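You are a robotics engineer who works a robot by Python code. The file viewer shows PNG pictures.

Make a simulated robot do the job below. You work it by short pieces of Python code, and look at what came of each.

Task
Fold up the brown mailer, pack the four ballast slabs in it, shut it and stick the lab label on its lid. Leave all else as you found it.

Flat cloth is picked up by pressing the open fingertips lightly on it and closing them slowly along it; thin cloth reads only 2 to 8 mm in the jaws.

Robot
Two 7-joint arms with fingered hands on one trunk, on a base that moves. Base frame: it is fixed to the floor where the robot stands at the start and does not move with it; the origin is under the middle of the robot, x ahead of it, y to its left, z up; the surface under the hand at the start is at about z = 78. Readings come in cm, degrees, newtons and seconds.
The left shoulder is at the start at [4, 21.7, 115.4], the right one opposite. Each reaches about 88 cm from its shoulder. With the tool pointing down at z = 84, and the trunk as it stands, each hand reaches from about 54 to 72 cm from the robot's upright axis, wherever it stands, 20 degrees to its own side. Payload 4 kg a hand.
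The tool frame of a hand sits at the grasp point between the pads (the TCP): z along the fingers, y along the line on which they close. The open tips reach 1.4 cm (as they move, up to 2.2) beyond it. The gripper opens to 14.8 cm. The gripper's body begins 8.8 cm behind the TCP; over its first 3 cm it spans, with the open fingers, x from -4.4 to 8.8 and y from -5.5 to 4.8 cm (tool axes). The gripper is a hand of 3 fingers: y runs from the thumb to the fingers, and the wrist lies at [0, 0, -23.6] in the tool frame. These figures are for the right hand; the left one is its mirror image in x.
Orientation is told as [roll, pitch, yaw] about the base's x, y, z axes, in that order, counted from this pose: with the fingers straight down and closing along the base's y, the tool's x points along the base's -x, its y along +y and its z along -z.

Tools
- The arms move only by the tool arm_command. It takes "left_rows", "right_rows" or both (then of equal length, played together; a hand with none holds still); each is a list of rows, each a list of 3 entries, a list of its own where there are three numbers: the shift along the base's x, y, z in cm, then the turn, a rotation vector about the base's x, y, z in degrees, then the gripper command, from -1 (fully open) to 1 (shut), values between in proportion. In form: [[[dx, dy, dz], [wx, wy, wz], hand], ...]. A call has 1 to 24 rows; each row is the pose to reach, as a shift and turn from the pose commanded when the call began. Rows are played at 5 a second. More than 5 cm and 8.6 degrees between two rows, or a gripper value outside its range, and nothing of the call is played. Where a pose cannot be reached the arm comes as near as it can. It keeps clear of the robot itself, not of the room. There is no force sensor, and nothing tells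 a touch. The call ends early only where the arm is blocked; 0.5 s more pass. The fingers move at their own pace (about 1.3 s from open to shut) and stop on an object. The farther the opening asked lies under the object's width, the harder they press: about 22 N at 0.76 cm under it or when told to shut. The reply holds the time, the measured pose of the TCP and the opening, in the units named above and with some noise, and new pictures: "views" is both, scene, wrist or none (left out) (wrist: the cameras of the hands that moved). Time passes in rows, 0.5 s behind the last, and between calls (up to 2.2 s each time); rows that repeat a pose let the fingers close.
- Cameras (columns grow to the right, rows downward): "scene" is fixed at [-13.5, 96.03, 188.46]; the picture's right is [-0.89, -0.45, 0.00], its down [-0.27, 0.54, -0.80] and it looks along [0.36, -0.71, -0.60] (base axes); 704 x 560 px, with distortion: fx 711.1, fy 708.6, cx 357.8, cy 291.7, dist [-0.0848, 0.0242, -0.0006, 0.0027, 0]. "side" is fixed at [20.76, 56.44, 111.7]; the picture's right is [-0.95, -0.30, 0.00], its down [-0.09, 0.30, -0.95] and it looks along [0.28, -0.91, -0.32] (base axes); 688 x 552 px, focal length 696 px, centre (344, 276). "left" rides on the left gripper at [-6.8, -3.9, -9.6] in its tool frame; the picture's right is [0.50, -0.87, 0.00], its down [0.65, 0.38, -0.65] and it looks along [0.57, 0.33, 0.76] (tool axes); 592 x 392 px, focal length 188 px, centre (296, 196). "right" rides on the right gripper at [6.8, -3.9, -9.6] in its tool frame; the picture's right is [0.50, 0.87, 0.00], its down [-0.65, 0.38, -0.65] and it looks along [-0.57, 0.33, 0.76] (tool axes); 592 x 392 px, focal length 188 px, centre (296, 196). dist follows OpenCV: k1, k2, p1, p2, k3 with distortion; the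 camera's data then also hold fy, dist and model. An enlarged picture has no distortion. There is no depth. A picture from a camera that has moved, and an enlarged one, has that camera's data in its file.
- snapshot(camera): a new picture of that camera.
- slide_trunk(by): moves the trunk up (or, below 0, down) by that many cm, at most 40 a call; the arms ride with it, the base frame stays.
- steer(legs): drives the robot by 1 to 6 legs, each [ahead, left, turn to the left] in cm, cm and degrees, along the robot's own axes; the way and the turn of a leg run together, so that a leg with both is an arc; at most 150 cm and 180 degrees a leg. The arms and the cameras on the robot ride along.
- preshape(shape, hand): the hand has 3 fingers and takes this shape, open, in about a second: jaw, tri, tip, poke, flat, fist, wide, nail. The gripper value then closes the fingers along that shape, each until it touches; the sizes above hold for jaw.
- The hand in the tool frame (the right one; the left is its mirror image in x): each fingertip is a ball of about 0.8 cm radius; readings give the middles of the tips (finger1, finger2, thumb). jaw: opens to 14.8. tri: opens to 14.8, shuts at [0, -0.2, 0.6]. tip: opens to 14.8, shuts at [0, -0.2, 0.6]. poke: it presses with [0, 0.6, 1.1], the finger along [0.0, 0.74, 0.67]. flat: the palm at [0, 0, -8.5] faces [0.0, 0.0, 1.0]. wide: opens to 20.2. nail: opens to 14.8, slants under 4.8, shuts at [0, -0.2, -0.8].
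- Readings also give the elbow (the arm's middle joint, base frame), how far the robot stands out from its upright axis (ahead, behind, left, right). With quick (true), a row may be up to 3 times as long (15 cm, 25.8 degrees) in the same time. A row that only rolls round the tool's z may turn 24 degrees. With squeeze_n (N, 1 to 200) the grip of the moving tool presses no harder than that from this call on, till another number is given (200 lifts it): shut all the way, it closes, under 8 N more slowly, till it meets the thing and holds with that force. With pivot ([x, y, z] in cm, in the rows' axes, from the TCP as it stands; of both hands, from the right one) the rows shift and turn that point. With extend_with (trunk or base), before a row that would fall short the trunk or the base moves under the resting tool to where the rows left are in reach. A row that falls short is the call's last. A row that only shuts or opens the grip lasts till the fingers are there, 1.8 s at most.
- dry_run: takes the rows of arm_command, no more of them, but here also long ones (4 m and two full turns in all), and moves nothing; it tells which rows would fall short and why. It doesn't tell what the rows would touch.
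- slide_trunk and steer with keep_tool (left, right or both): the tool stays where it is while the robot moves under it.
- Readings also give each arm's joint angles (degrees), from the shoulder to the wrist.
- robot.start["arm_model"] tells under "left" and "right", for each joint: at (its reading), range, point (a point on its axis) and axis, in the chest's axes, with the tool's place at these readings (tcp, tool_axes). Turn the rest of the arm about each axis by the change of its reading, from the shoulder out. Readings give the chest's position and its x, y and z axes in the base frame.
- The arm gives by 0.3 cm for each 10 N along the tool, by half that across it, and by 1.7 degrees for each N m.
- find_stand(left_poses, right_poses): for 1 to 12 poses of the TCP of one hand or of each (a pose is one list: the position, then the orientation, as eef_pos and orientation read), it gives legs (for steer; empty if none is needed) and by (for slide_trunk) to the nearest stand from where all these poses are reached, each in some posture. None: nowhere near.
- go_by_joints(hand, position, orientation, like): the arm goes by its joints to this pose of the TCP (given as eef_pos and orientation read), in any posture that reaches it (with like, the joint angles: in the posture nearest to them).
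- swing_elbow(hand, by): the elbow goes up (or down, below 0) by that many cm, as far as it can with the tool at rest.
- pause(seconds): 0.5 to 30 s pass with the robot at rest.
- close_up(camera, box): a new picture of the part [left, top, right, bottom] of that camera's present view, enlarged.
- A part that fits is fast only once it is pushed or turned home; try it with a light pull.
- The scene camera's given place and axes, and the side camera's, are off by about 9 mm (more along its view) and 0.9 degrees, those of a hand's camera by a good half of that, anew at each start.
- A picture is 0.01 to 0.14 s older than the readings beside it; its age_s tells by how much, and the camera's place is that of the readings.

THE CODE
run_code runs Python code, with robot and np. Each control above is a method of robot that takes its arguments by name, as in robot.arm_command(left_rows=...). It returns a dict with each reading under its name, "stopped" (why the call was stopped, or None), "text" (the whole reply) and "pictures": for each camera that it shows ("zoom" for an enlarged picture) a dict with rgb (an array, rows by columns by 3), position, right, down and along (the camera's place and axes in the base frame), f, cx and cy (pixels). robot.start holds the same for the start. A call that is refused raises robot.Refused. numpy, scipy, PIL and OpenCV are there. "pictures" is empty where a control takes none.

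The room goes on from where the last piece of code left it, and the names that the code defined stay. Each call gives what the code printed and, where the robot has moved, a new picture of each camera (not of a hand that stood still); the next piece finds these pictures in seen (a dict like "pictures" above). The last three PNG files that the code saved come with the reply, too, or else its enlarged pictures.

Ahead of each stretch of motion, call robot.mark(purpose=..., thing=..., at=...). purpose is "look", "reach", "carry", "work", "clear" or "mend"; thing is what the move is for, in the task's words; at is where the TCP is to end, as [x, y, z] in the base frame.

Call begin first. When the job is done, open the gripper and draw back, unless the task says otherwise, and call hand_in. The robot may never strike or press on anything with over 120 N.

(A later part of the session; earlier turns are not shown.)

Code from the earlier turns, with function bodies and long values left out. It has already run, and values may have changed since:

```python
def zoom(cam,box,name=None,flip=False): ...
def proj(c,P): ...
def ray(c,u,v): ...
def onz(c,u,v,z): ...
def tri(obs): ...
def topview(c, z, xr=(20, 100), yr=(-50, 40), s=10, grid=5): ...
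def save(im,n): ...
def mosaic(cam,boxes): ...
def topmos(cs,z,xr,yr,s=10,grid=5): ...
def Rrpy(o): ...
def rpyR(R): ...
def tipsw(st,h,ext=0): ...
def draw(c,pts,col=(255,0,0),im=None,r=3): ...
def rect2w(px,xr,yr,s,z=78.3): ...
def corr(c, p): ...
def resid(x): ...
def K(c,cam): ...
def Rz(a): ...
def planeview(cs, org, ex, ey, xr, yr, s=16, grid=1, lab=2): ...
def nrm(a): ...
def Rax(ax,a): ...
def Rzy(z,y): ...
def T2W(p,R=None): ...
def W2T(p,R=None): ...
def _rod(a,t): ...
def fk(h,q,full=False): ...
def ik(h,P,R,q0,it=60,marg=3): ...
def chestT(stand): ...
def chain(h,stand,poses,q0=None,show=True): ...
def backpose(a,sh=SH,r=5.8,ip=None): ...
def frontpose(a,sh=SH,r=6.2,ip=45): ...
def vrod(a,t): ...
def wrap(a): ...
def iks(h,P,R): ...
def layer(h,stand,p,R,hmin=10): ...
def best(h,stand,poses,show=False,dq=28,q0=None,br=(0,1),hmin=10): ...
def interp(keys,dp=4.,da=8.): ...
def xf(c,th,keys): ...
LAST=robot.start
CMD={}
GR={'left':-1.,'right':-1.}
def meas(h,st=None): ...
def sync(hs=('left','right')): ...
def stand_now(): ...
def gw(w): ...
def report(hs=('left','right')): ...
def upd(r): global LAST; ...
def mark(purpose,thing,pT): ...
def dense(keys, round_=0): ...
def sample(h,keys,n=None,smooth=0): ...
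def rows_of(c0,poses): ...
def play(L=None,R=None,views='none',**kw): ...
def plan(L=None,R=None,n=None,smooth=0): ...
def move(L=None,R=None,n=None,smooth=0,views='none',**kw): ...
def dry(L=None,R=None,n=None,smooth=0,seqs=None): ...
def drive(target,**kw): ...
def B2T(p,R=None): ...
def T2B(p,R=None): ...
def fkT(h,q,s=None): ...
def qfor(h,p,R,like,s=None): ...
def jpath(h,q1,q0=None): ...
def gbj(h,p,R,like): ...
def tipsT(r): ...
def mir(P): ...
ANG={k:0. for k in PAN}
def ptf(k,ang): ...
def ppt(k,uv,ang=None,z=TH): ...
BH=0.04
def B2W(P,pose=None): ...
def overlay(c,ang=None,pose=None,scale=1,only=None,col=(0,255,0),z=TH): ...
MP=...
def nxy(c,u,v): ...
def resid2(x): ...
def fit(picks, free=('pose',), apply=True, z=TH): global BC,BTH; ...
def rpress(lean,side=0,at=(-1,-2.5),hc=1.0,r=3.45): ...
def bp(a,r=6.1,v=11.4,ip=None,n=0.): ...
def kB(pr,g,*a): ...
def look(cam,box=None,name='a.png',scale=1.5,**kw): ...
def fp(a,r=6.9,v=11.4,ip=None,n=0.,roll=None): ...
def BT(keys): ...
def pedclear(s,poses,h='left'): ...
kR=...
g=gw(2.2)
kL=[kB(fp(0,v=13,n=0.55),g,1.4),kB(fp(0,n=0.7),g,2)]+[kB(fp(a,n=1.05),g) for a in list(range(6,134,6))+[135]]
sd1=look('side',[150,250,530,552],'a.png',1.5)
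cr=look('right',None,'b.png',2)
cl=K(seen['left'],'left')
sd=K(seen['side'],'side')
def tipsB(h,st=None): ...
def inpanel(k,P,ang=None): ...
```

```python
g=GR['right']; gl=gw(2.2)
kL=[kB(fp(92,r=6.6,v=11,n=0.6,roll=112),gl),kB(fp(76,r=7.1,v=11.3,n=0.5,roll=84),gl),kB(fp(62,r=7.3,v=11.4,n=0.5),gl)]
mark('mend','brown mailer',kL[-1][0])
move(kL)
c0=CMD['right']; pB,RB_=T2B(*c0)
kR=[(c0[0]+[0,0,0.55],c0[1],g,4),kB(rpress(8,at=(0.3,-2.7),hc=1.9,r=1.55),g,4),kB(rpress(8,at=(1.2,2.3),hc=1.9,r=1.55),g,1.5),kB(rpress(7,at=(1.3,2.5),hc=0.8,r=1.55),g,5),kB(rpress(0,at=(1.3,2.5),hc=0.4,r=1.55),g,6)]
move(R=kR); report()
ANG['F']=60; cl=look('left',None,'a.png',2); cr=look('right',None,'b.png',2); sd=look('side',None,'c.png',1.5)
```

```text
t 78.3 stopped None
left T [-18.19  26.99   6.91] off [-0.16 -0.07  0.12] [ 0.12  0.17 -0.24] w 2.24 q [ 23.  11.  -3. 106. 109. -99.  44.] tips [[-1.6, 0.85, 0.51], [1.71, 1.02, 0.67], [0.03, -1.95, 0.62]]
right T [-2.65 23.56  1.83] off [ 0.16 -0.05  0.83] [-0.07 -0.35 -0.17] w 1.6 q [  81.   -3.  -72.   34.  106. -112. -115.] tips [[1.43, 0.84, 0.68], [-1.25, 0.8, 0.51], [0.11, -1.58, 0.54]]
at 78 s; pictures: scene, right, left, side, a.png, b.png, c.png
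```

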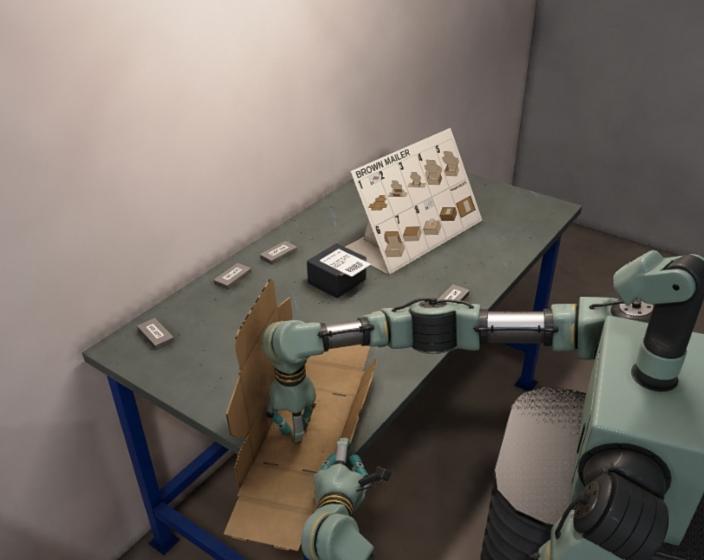

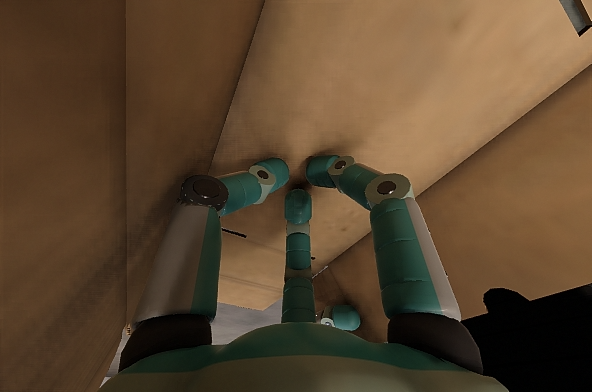

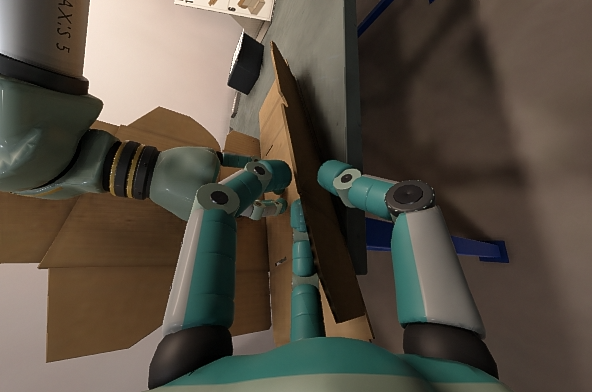

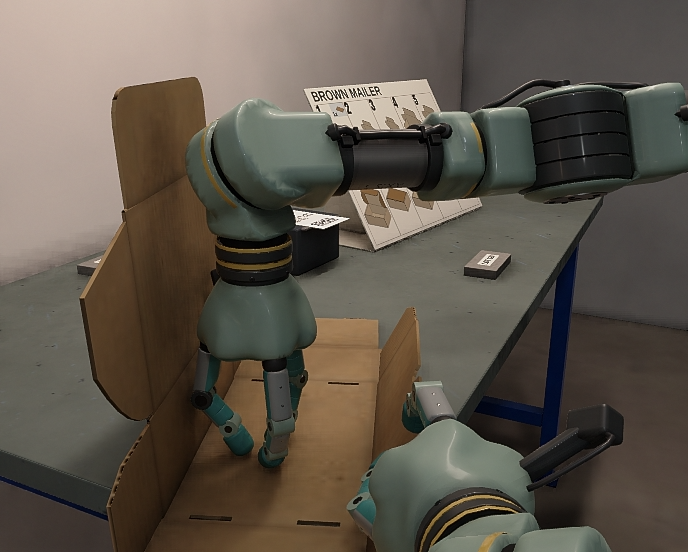

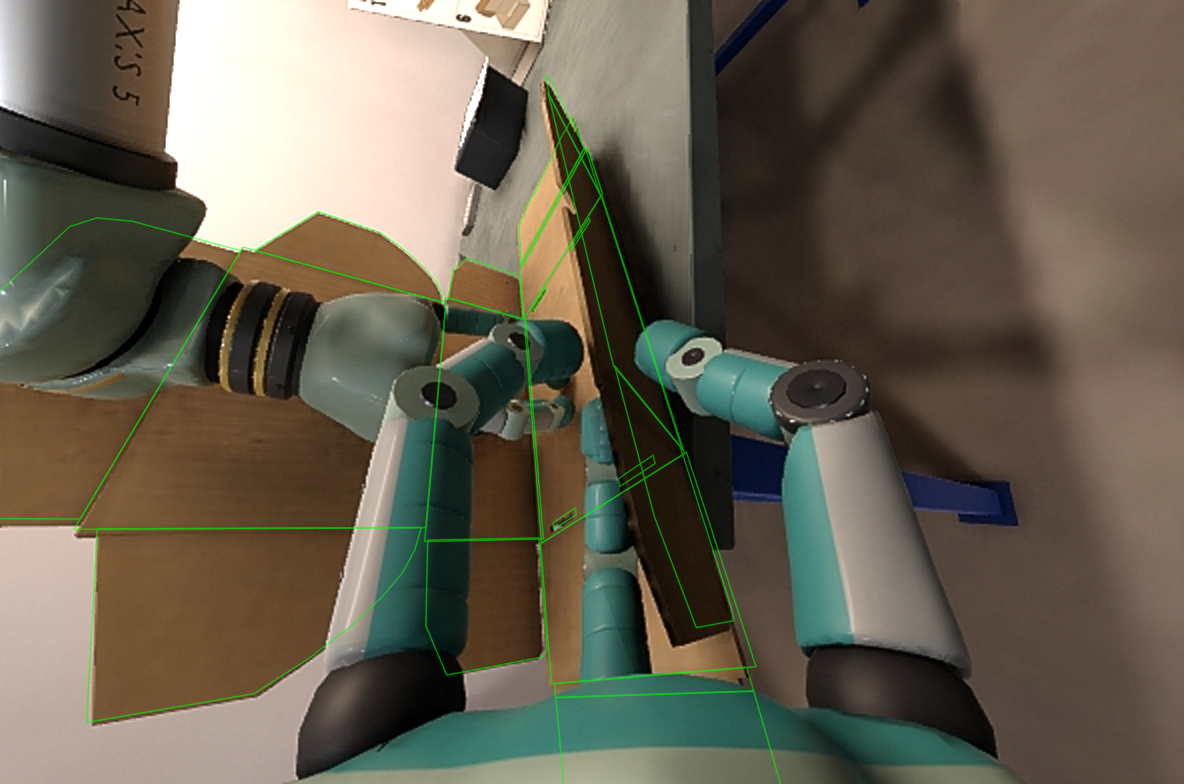

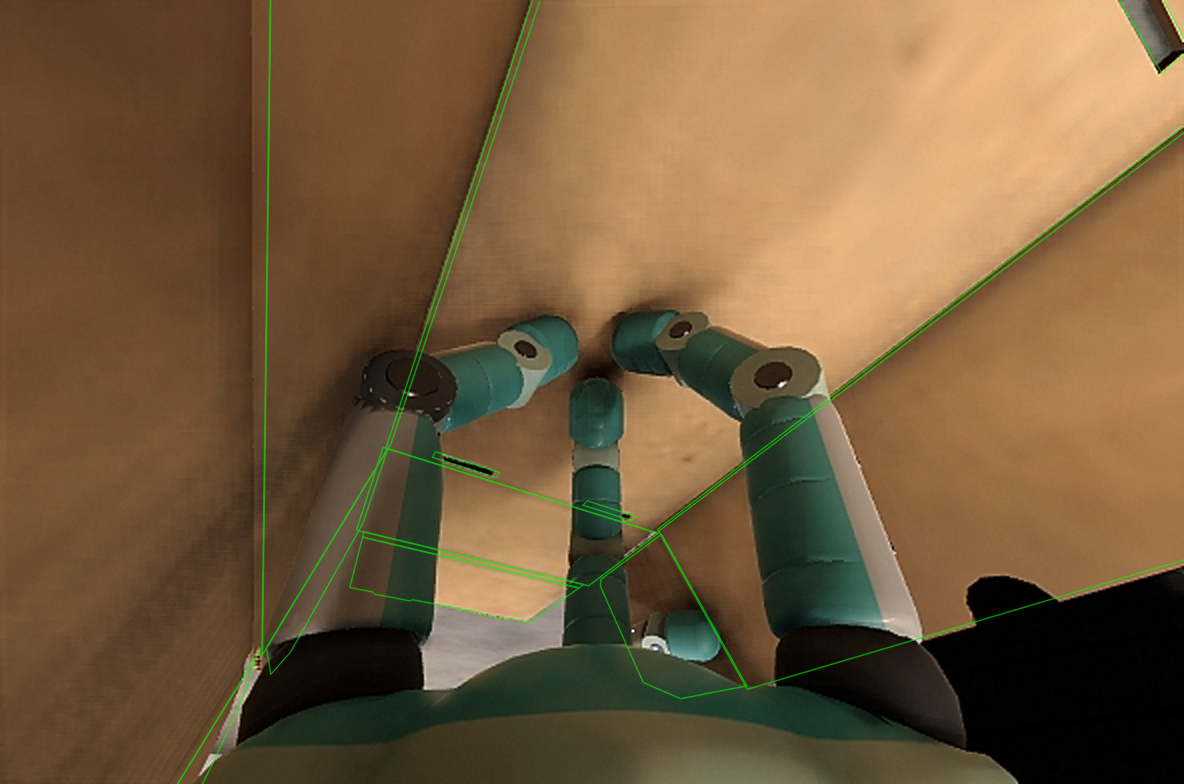

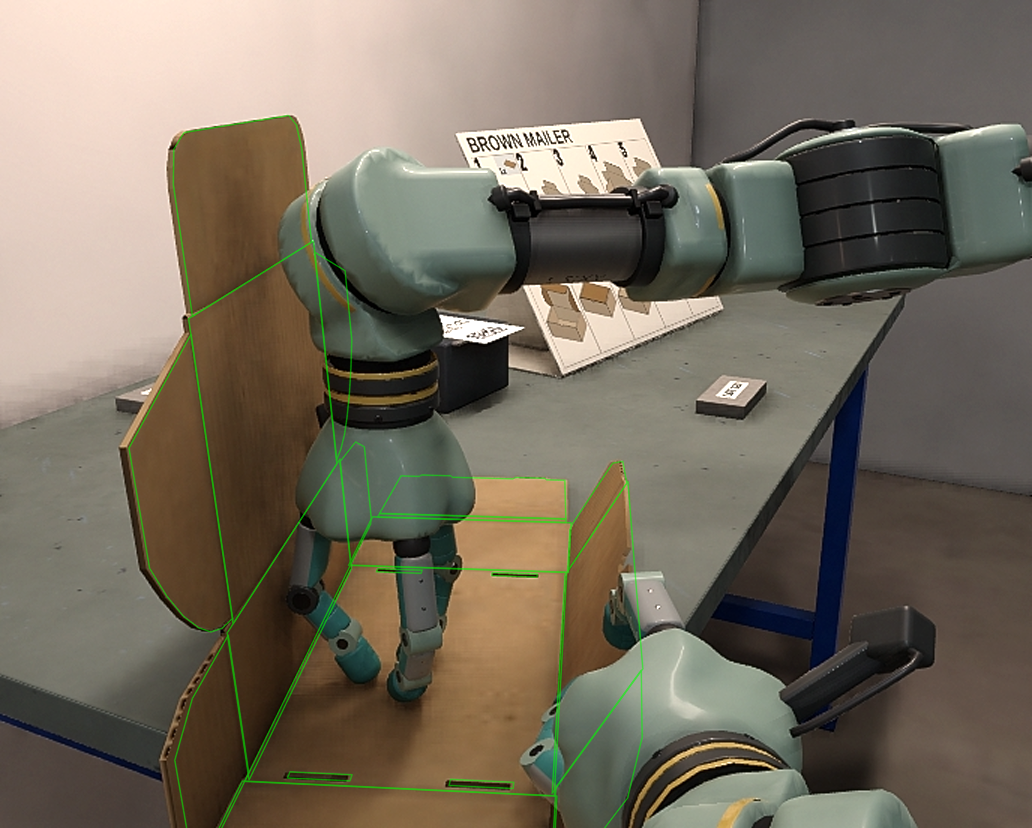

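```python
gl=gw(2.2)
kL=[kB(fp(a,r=7.3-0.3*max(0,a-90)/47,n=1.05),gl) for a in list(range(66,135,6))+[137]]
mark('work','brown mailer',kL[-1][0])
move(kL); report()
ANG['F']=133; cl=look('left',None,'a.png',2); cr=look('right',None,'b.png',2); sd=look('side',None,'c.png',1.5)
```

```text
t 81.1 stopped None
left T [-9.88 30.35  4.4 ] off [-0.05 -0.02  0.14] [-0.48  0.06 -0.23] w 2.24 q [  59.   13.  -27.   35.  144. -120.   88.] tips [[-1.6, 0.85, 0.51], [1.6, 0.91, 0.59], [0.0, -1.99, 0.59]]
right T [-2.69 23.53  1.87] off [ 0.13 -0.08  0.87] [-0.2  -0.3  -0.17] w 1.45 q [  81.   -3.  -72.   34.  106. -112. -115.] tips [[1.34, 0.65, 0.58], [-1.3, 0.71, 0.62], [0.11, -1.58, 0.54]]
at 81 s; pictures: scene, left, side, a.png, b.png, c.png
```

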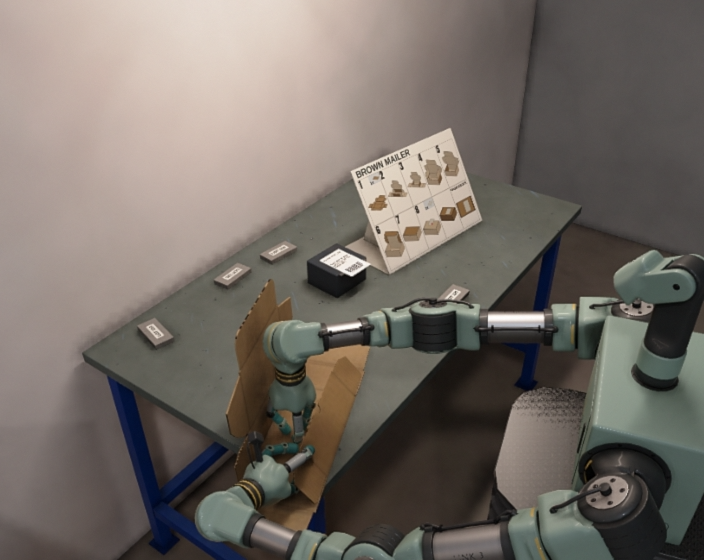

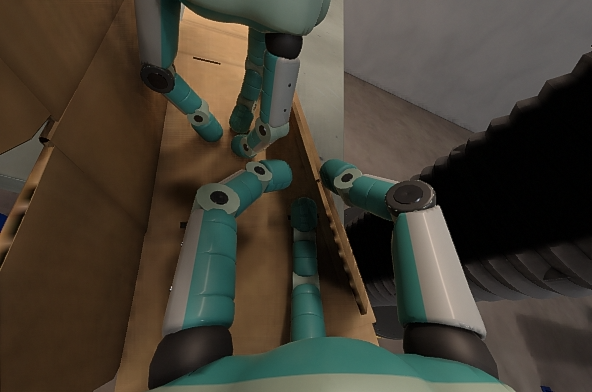

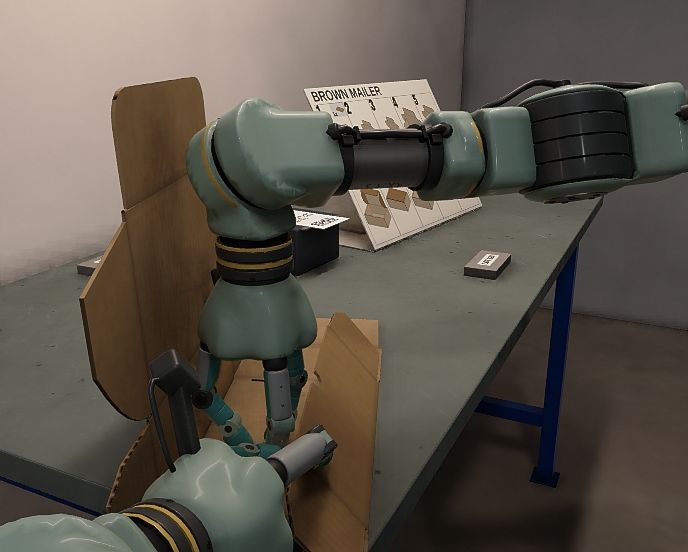

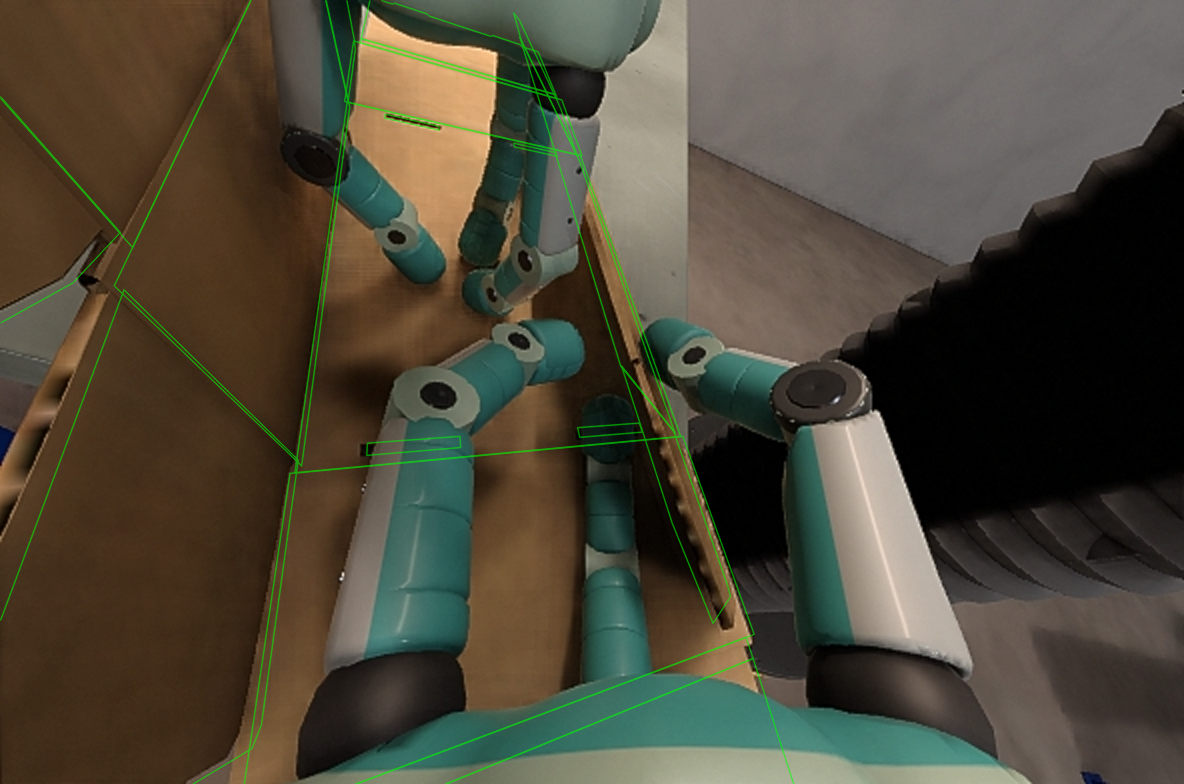

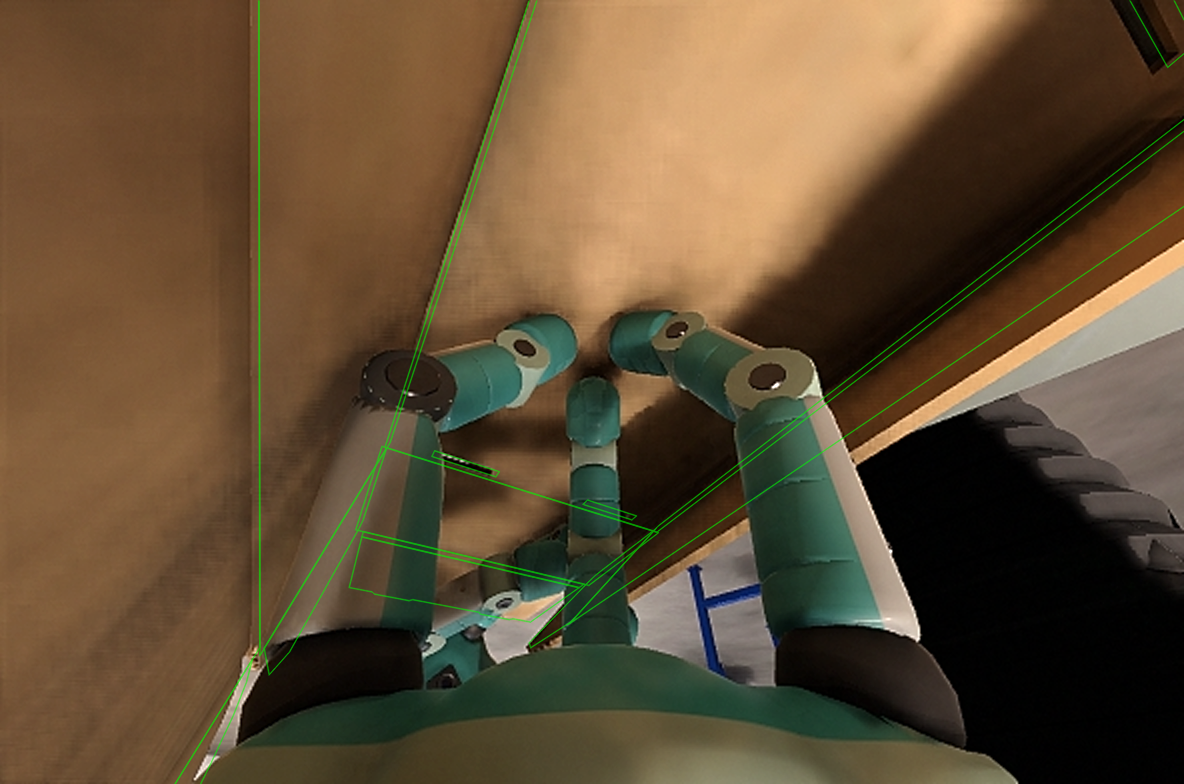

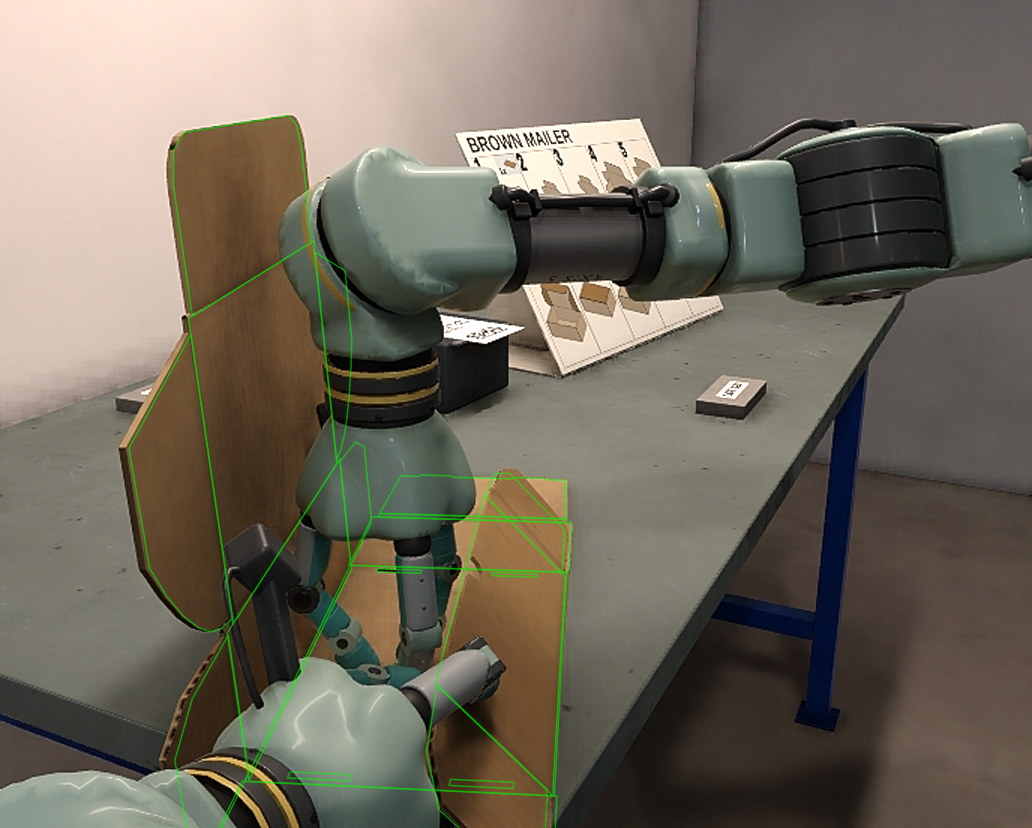

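```python
for hz in(0.125,0.25):
    HZ=hz
    fit([(cl,2,'F',(-15.88,11.53),(631,362)),(sd,1.5,'eFR',(-15.45,-16.23),(502,470),0),(sd,1.5,'F',(-15.88,-11.53),(487,493),0),(sd,1.5,'eFR',(-14.16,-18.72),(516,469),0)],('F',),apply=False)
HZ=0.125
print(inpanel('F',tipsB('left')))
```

```text
pose [-3.8  20.51 21.99] {'F': np.float64(131.1)} res [0.07 0.16 0.28 0.15]
pose [-3.8  20.51 21.99] {'F': np.float64(132.6)} res [0.1  0.24 0.29 0.18]
[[-15.81  10.25   2.33]
 [-12.87  11.53   2.19]
 [-14.53  10.88  -0.6 ]]
at 81 s; pictures: none, as the robot has not moved
```

```python
gl=gw(2.2); g=GR['right']
kL=[kB(fp(a,r=r,n=n),gl) for a,r,n in((128,7,1.05),(118,6.8,1.0),(108,6.4,.9),(98,5.8,.7),(88,5.2,.45))]
mark('work','brown mailer',kL[-1][0])
move(kL)
c0=CMD['right']
kR=[(c0[0]+[0,0,0.7],c0[1],g,4),kB(rpress(8,at=(1.3,2.3),hc=1.9,r=1.55),g,4),kB(rpress(8,at=(1.0,-3.1),hc=1.9,r=1.55),g,1.5),kB(rpress(7,at=(1.0,-3.3),hc=0.8,r=1.55),g,5),kB(rpress(0,at=(1.0,-3.3),hc=0.4,r=1.55),g,6)]
move([kB(fp(88,r=4.8,v=17.9,n=.45),gl)],kR); report()
ANG['F']=88; ANG['B']=88; cl=look('left',None,'a.png',2); sd=look('side',None,'c.png',1.5)
```

```text
t 85.3 stopped None
left T [-17.39  34.37   5.08] off [0.06 0.06 0.11] [-0.12 -0.03  0.09] w 2.25 q [  33.   24.  -10.   92.  122. -104.   65.] tips [[-1.6, 0.85, 0.51], [1.68, 1.05, 0.61], [-0.01, -1.87, 0.59]]
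right T [-0.92 18.22  1.8 ] off [-0.   0.1  0.8] [ 0.24 -0.33  0.13] w 1.66 q [  80.    5.  -71.   43.  108. -114. -114.] tips [[1.29, 0.79, 0.64], [-1.4, 0.73, 0.58], [0.02, -1.67, 0.61]]
at 85 s; pictures: scene, right, left, side, a.png, c.png
```

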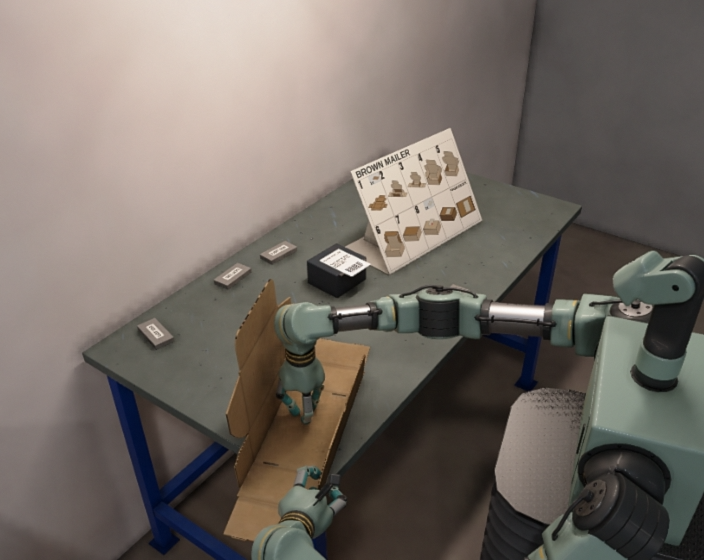

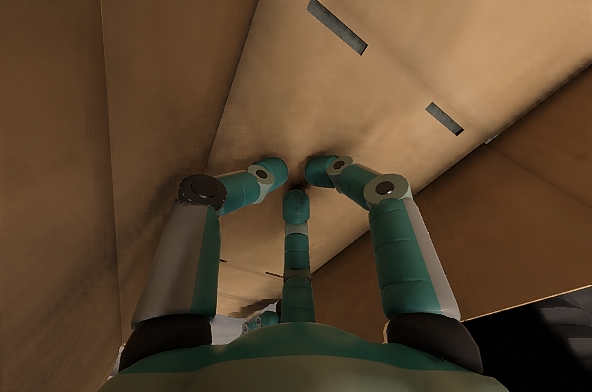

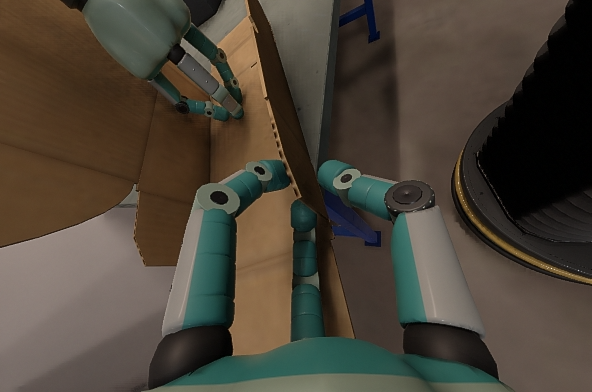

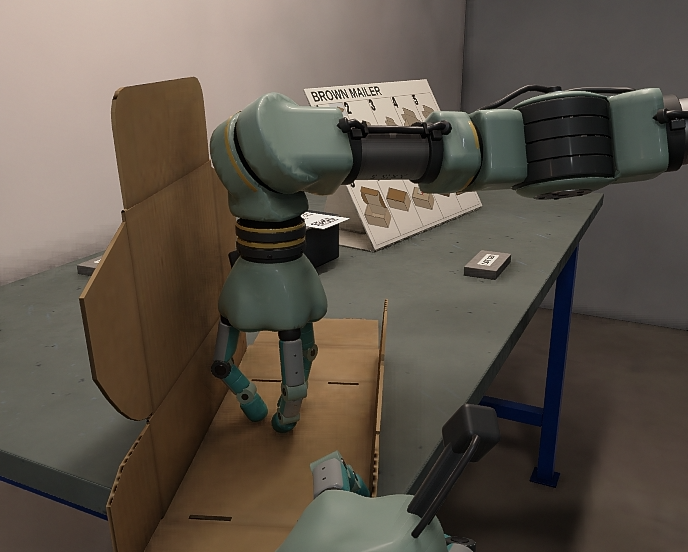

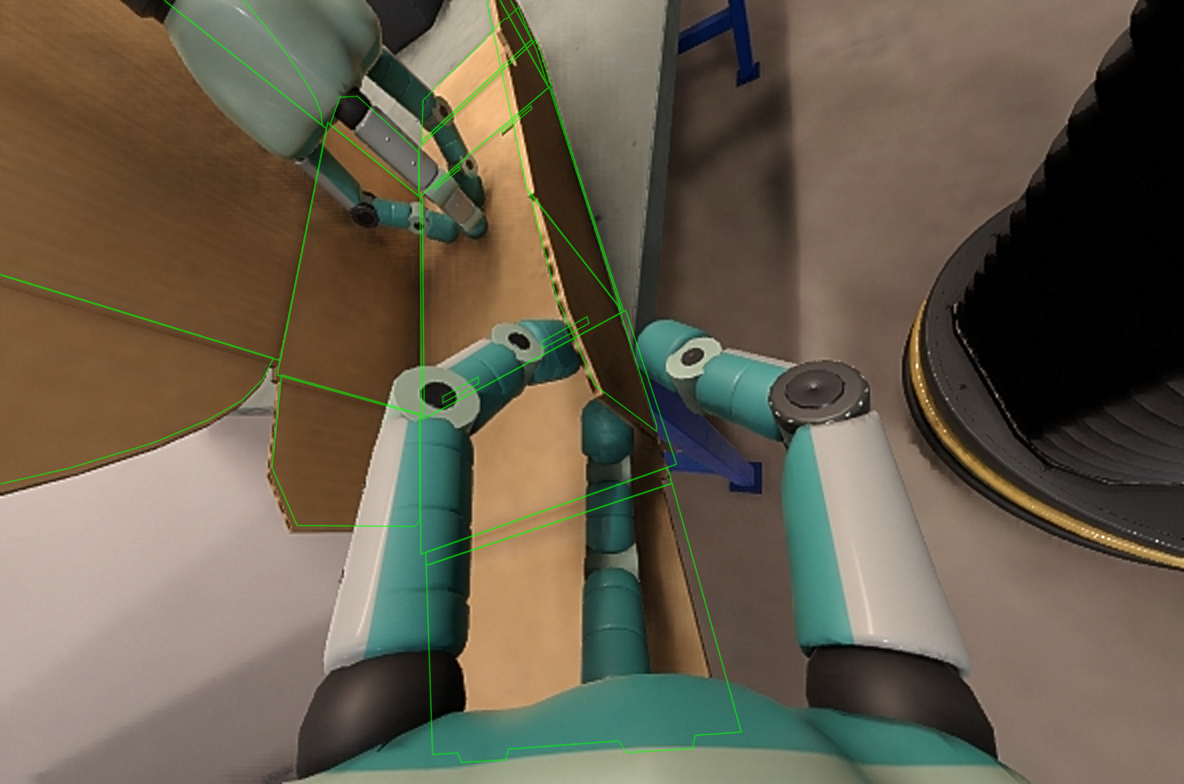

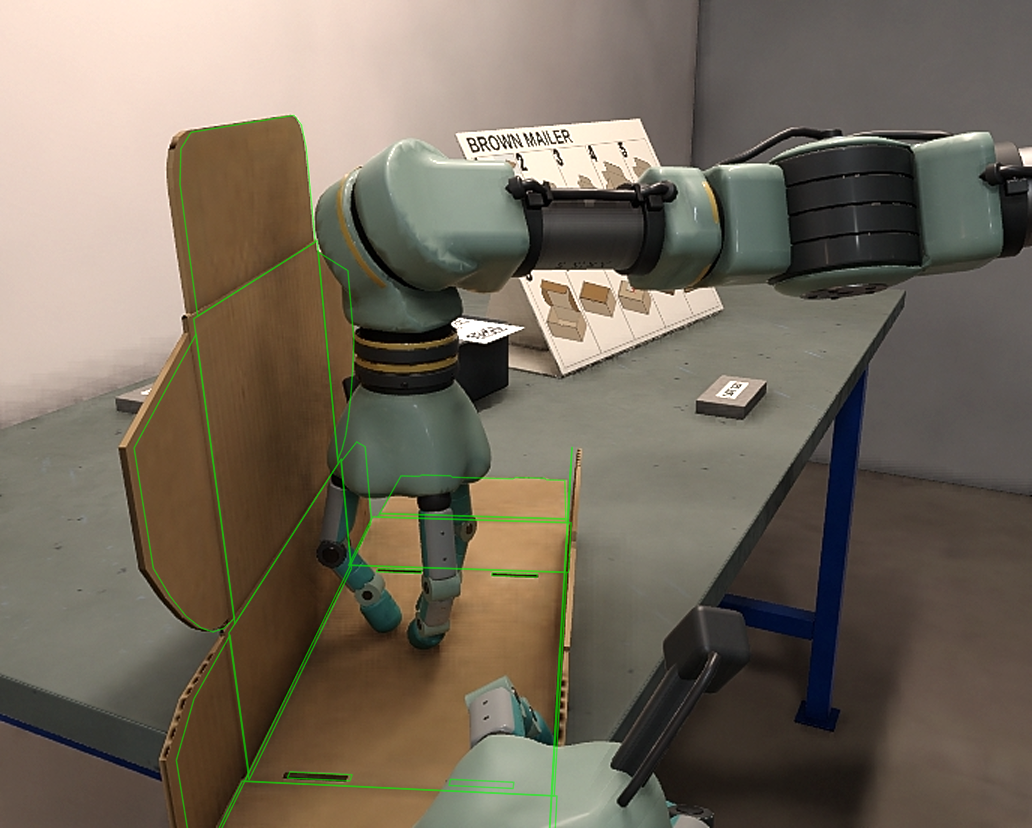

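```python
def earpt(k,e,d,r,off=0.85):
    # centre of a fingertip on the outer face of ear k, folded by e
    sg=1 if k[2]=='L' else -1; su=1 if k[1]=='B' else -1
    a=dict(ANG); a[k]=e
    return ppt(k,(su*(7.65+r),sg*(11.45+d)),a,z=-off)[0]+[0,0,BH]
Re=fp(90)[1]; TP=tipsT(1.9)
def at_tip(pt,R,i,TP=TP): return (pt-R@TP[i],R)
print((Re@TP.T).T)
kL=[kB(at_tip(earpt('eFL',e,5.9,4.5),Re,2),gl,2) for e in list(range(0,127,9))]
back=[kB(at_tip(earpt('eFL',e,6.1,4.6,1.1),Re,2),gl,1.3) for e in (105,85)]
pre=at_tip(earpt('eBL',0,6.1,5.9,1.25),Re,0); print(pre[0])
back+=[kB(([1.5,19,5],Re),gl),kB(([5.5,22,4.8],Re),gl),kB((pre[0]+[0,3.2,0],Re),gl,1.5)]
dry(kL+back)
mark('work','brown mailer',kL[-1][0])
move(kL); report(); ANG['eFL']=126; cl=look('left',None,'a.png',2)
mark('reach','brown mailer',back[-1][0])
move(back,smooth=0.7); report(); ANG['eFL']=83; cl=look('left',None,'b.png',2); sd=look('side',None,'c.png',1.5)
```

```text
[[ 0.95  0.15 -1.74]
 [ 0.95 -1.24  1.24]
 [-1.9  -0.54 -0.25]]
[ 8.28 17.4   7.76]
13 rows; left hand would fall short: row 13 (row 13: the arm is stretched; short by 0.5 cm and 0.0 degrees; the last pose is in reach with the trunk moved by -5.0 cm; with extend_with the robot looks for a place from which the rows are in reach)
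left fingertips at the last pose, as now bent (base frame): [[46.1, 26.5, 87.0], [45.8, 27.9, 84.0], [43.2, 26.6, 85.6]]
t 87.5 stopped None
left T [-7.79 28.91  5.33] off [ 0.02 -0.03  0.23] [ 0.09 -0.24 -0.03] w 2.29 q [  46.   13.  -16.   70.  113. -102.   59.] tips [[-1.6, 0.85, 0.51], [1.68, 1.05, 0.61], [0.04, -1.76, 0.45]]
right T [-0.91 18.25  1.84] off [0.01 0.13 0.84] [ 0.43 -0.26  0.02] w 1.44 q [  80.    5.  -71.   43.  108. -114. -114.] tips [[1.29, 0.79, 0.64], [-1.3, 0.65, 0.64], [-0.07, -1.47, 0.58]]
t 89.6 stopped None
left T [-3.97 42.75  7.79] off [-0.13  0.04  0.03] [-0.11  0.   -0.36] w 2.19 q [  73.   15.  -10.   12.  116. -114.   31.] tips [[-1.6, 0.85, 0.51], [1.68, 1.05, 0.61], [0.01, -1.85, 0.62]]
right T [-0.88 18.19  1.83] off [0.04 0.08 0.83] [ 0.22 -0.56  0.03] w 1.45 q [  80.    6.  -71.   44.  108. -115. -114.] tips [[1.29, 0.79, 0.64], [-1.3, 0.78, 0.51], [-0.07, -1.47, 0.58]]
at 90 s; pictures: scene, left, side, a.png, b.png, c.png
```

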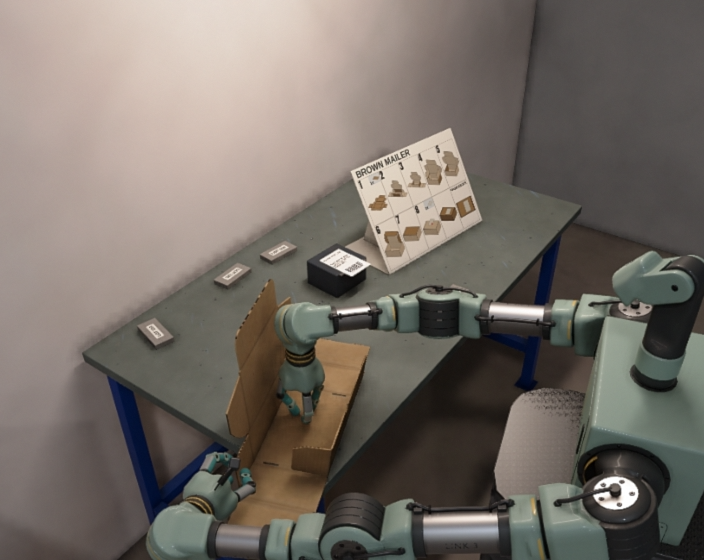

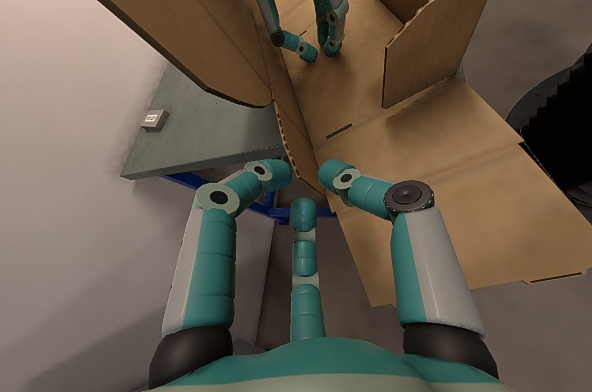

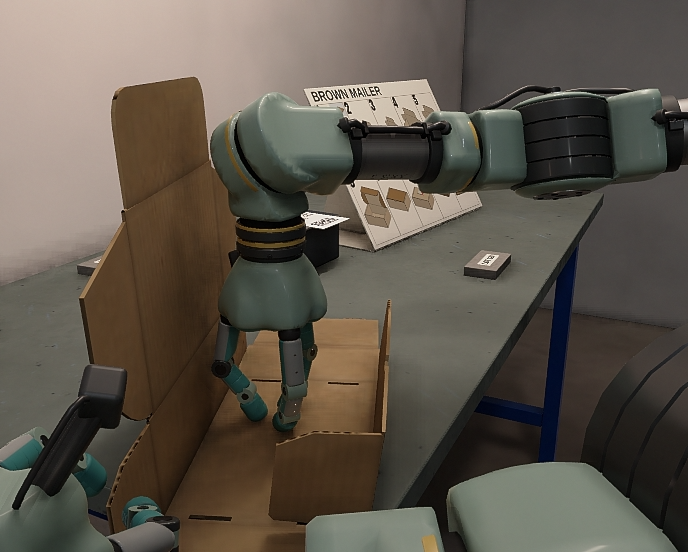

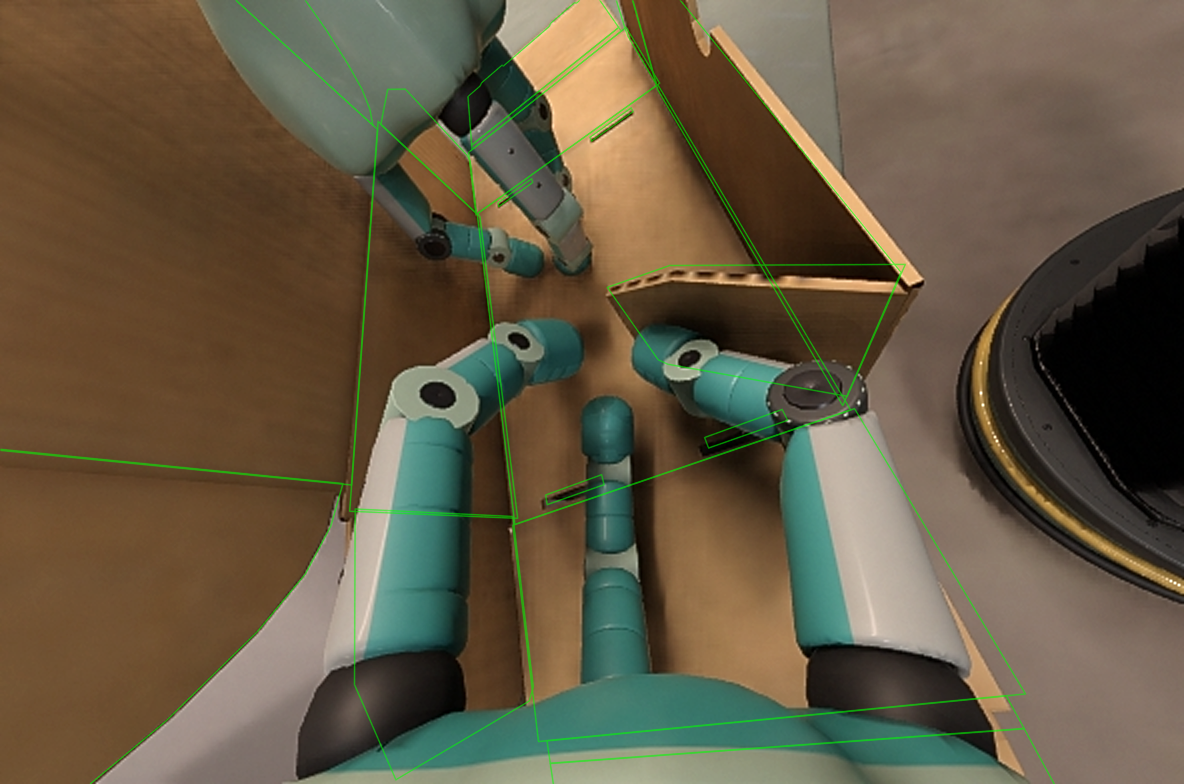

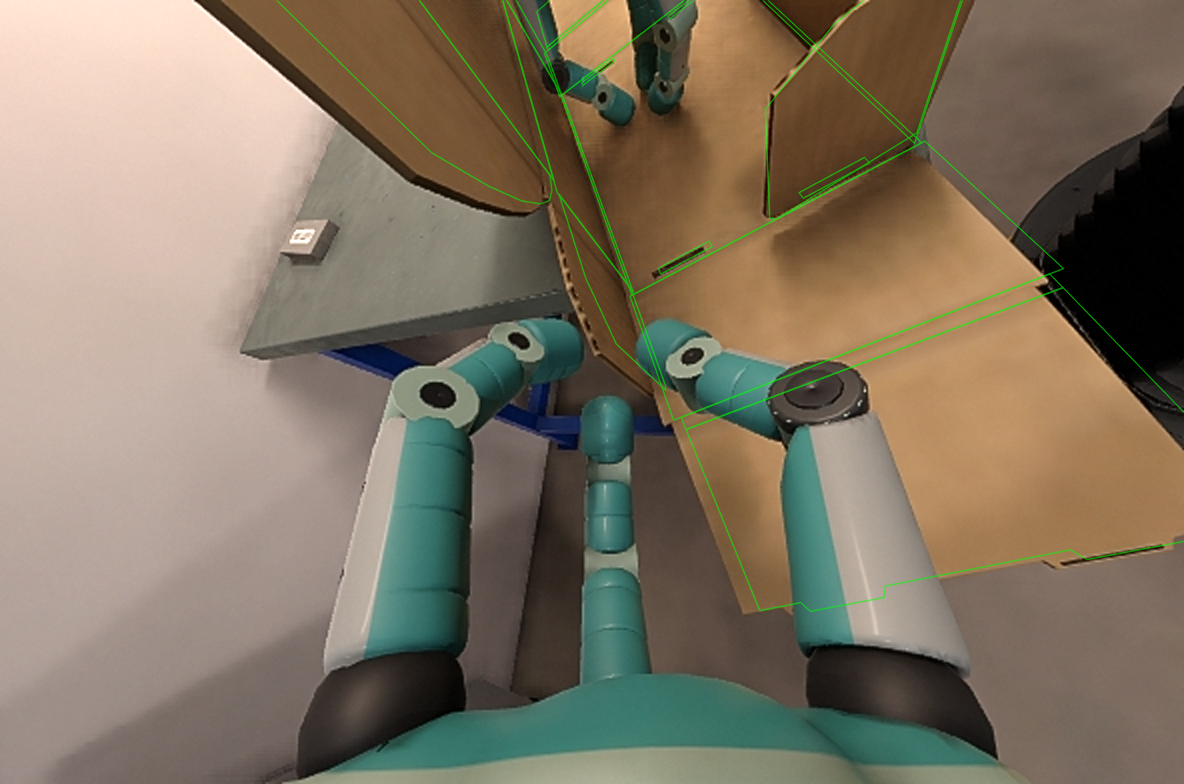

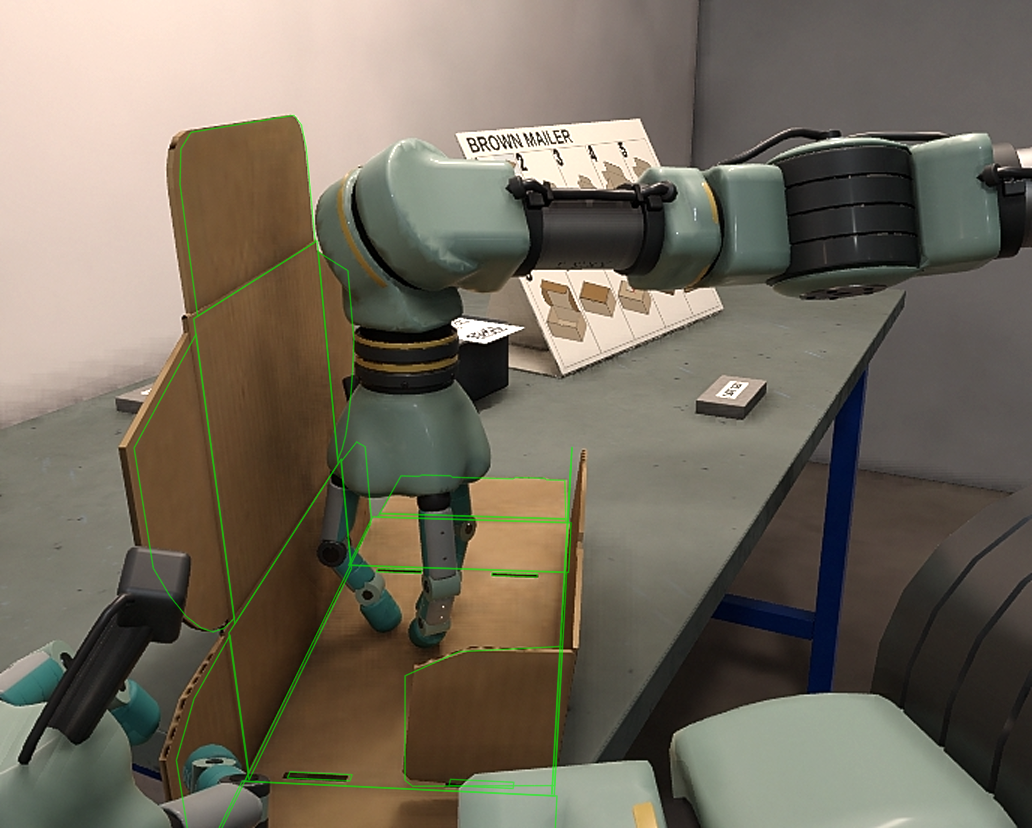

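```python
fit([(cl,2,'base',(5.62,10.93),(652,273)),(cl,2,'iL',(7.06,28.87),(744,613)),(cl,2,'oL',(-7.78,20.17),(1049,279)),(cl,2,'oL',(7.78,20.17),(663,423)),(cl,2,'eBL',(14.16,18.72),(601,352)),(cl,2,'wL',(22.6,18.06),(414,178)),
 (sd,1.5,'base',MP['sBL'],(316,776)),(sd,1.5,'base',MP['sFR'],(515,575)),(sd,1.5,'iR',(-7.06,-28.87),(566,481)),(sd,1.5,'lid',(30.9,10.67),(188,315)),(sd,1.5,'wL',(27.63,18.06),(128,448)),(sd,1.5,'F',(-15.88,11.53),(573,649)),(sd,1.5,'eFL',(-14.16,18.72),(405,676),0)],('pose','B','F','eFL'))
Re2=Rz(12)@Re
pre=at_tip(earpt('eBL',0,6.0,5.9,1.2),Re2,1); print(pre[0],T2B(CMD['left'][0]))
kL=[kB((pre[0]+[0,2.0,0.6],Re2),gl,1.5),kB(pre,gl,2)]+[kB(at_tip(earpt('eBL',e,6.0,5.9),Rz(12*max(0,1-e/60))@Re,1),gl,2) for e in list(range(0,127,9))]
dry(kL)
```

```text
pose [-3.61 20.69 21.16] {'B': np.float64(88.2), 'F': np.float64(82.4), 'eFL': np.float64(78.2)} res [0.08 0.05 0.04 0.05 0.19 0.35 0.23 0.14 0.07 0.17 0.2  0.22 0.23]
[ 7.98 18.46  4.78] [ 7.74 20.62  7.76]
10 rows; every row is in reach
left fingertips at the last pose, as now bent (base frame): [[41.8, 14.8, 84.1], [41.7, 16.2, 81.1], [39.0, 14.9, 82.6]]
at 90 s; pictures: scene, side
```

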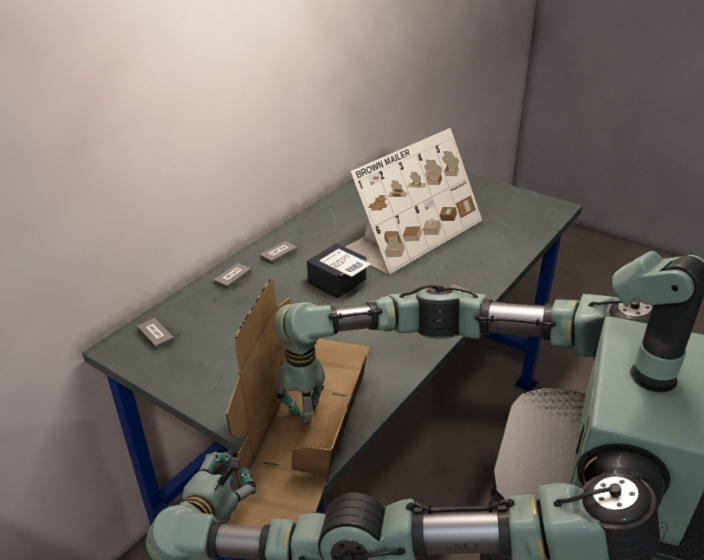

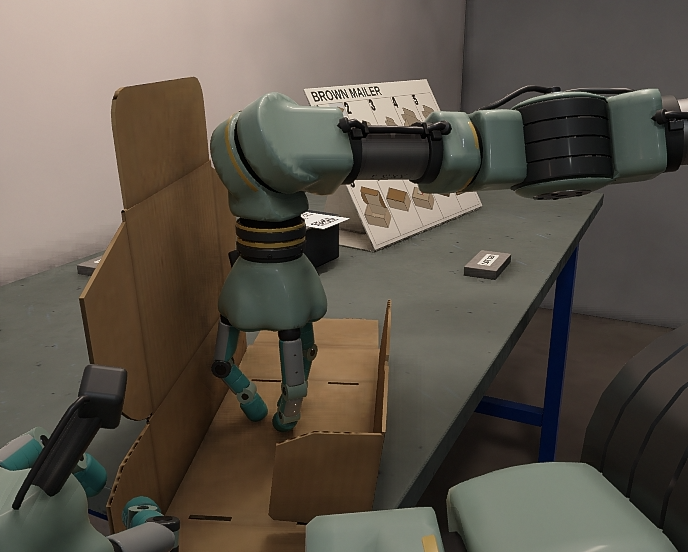

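```python
mark('work','brown mailer',kL[-1][0])
move(kL); report(); ANG['eBL']=126; cl=look('left',None,'a.png',2)
back=[kB(at_tip(earpt('eBL',105,6.0,5.9,1.0),Re,1),gl,1.3),kB(([1.5,17,5.3],Re),gl)]
mark('clear','brown mailer',back[-1][0])
move(back,smooth=0.7); report(); ANG['eBL']=82; cl=look('left',None,'b.png',2); sd=look('side',None,'c.png',1.5)
```

```text
t 92.3 stopped None
left T [-6.21 30.37  4.9 ] off [-0.37 -0.13 -0.1 ] [-0.14 -0.19  0.12] w 2.24 q [  49.   12.  -16.   62.  114. -102.   54.] tips [[-1.61, 0.76, 0.52], [1.68, 1.05, 0.61], [0.01, -1.85, 0.62]]
right T [-0.93 18.22  1.83] off [-0.01  0.1   0.83] [ 0.3  -0.2   0.03] w 1.64 q [  80.    6.  -71.   43.  108. -115. -114.] tips [[1.4, 0.8, 0.62], [-1.3, 0.78, 0.51], [0.02, -1.75, 0.68]]
t 93.3 stopped None
left T [-8.68 37.12  5.18] off [-0.33  0.04 -0.12] [-0.13 -0.23  0.21] w 2.26 q [  49.   19.  -13.   60.  122. -109.   53.] tips [[-1.72, 1.03, 0.58], [1.68, 1.05, 0.61], [0.01, -1.98, 0.55]]
right T [-0.9  18.21  1.84] off [0.02 0.09 0.84] [ 0.34 -0.3   0.03] w 1.46 q [  79.    6.  -71.   43.  108. -114. -114.] tips [[1.4, 0.8, 0.62], [-1.3, 0.78, 0.51], [0.1, -1.47, 0.62]]
at 93 s; pictures: scene, left, side, a.png, b.png, c.png
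```

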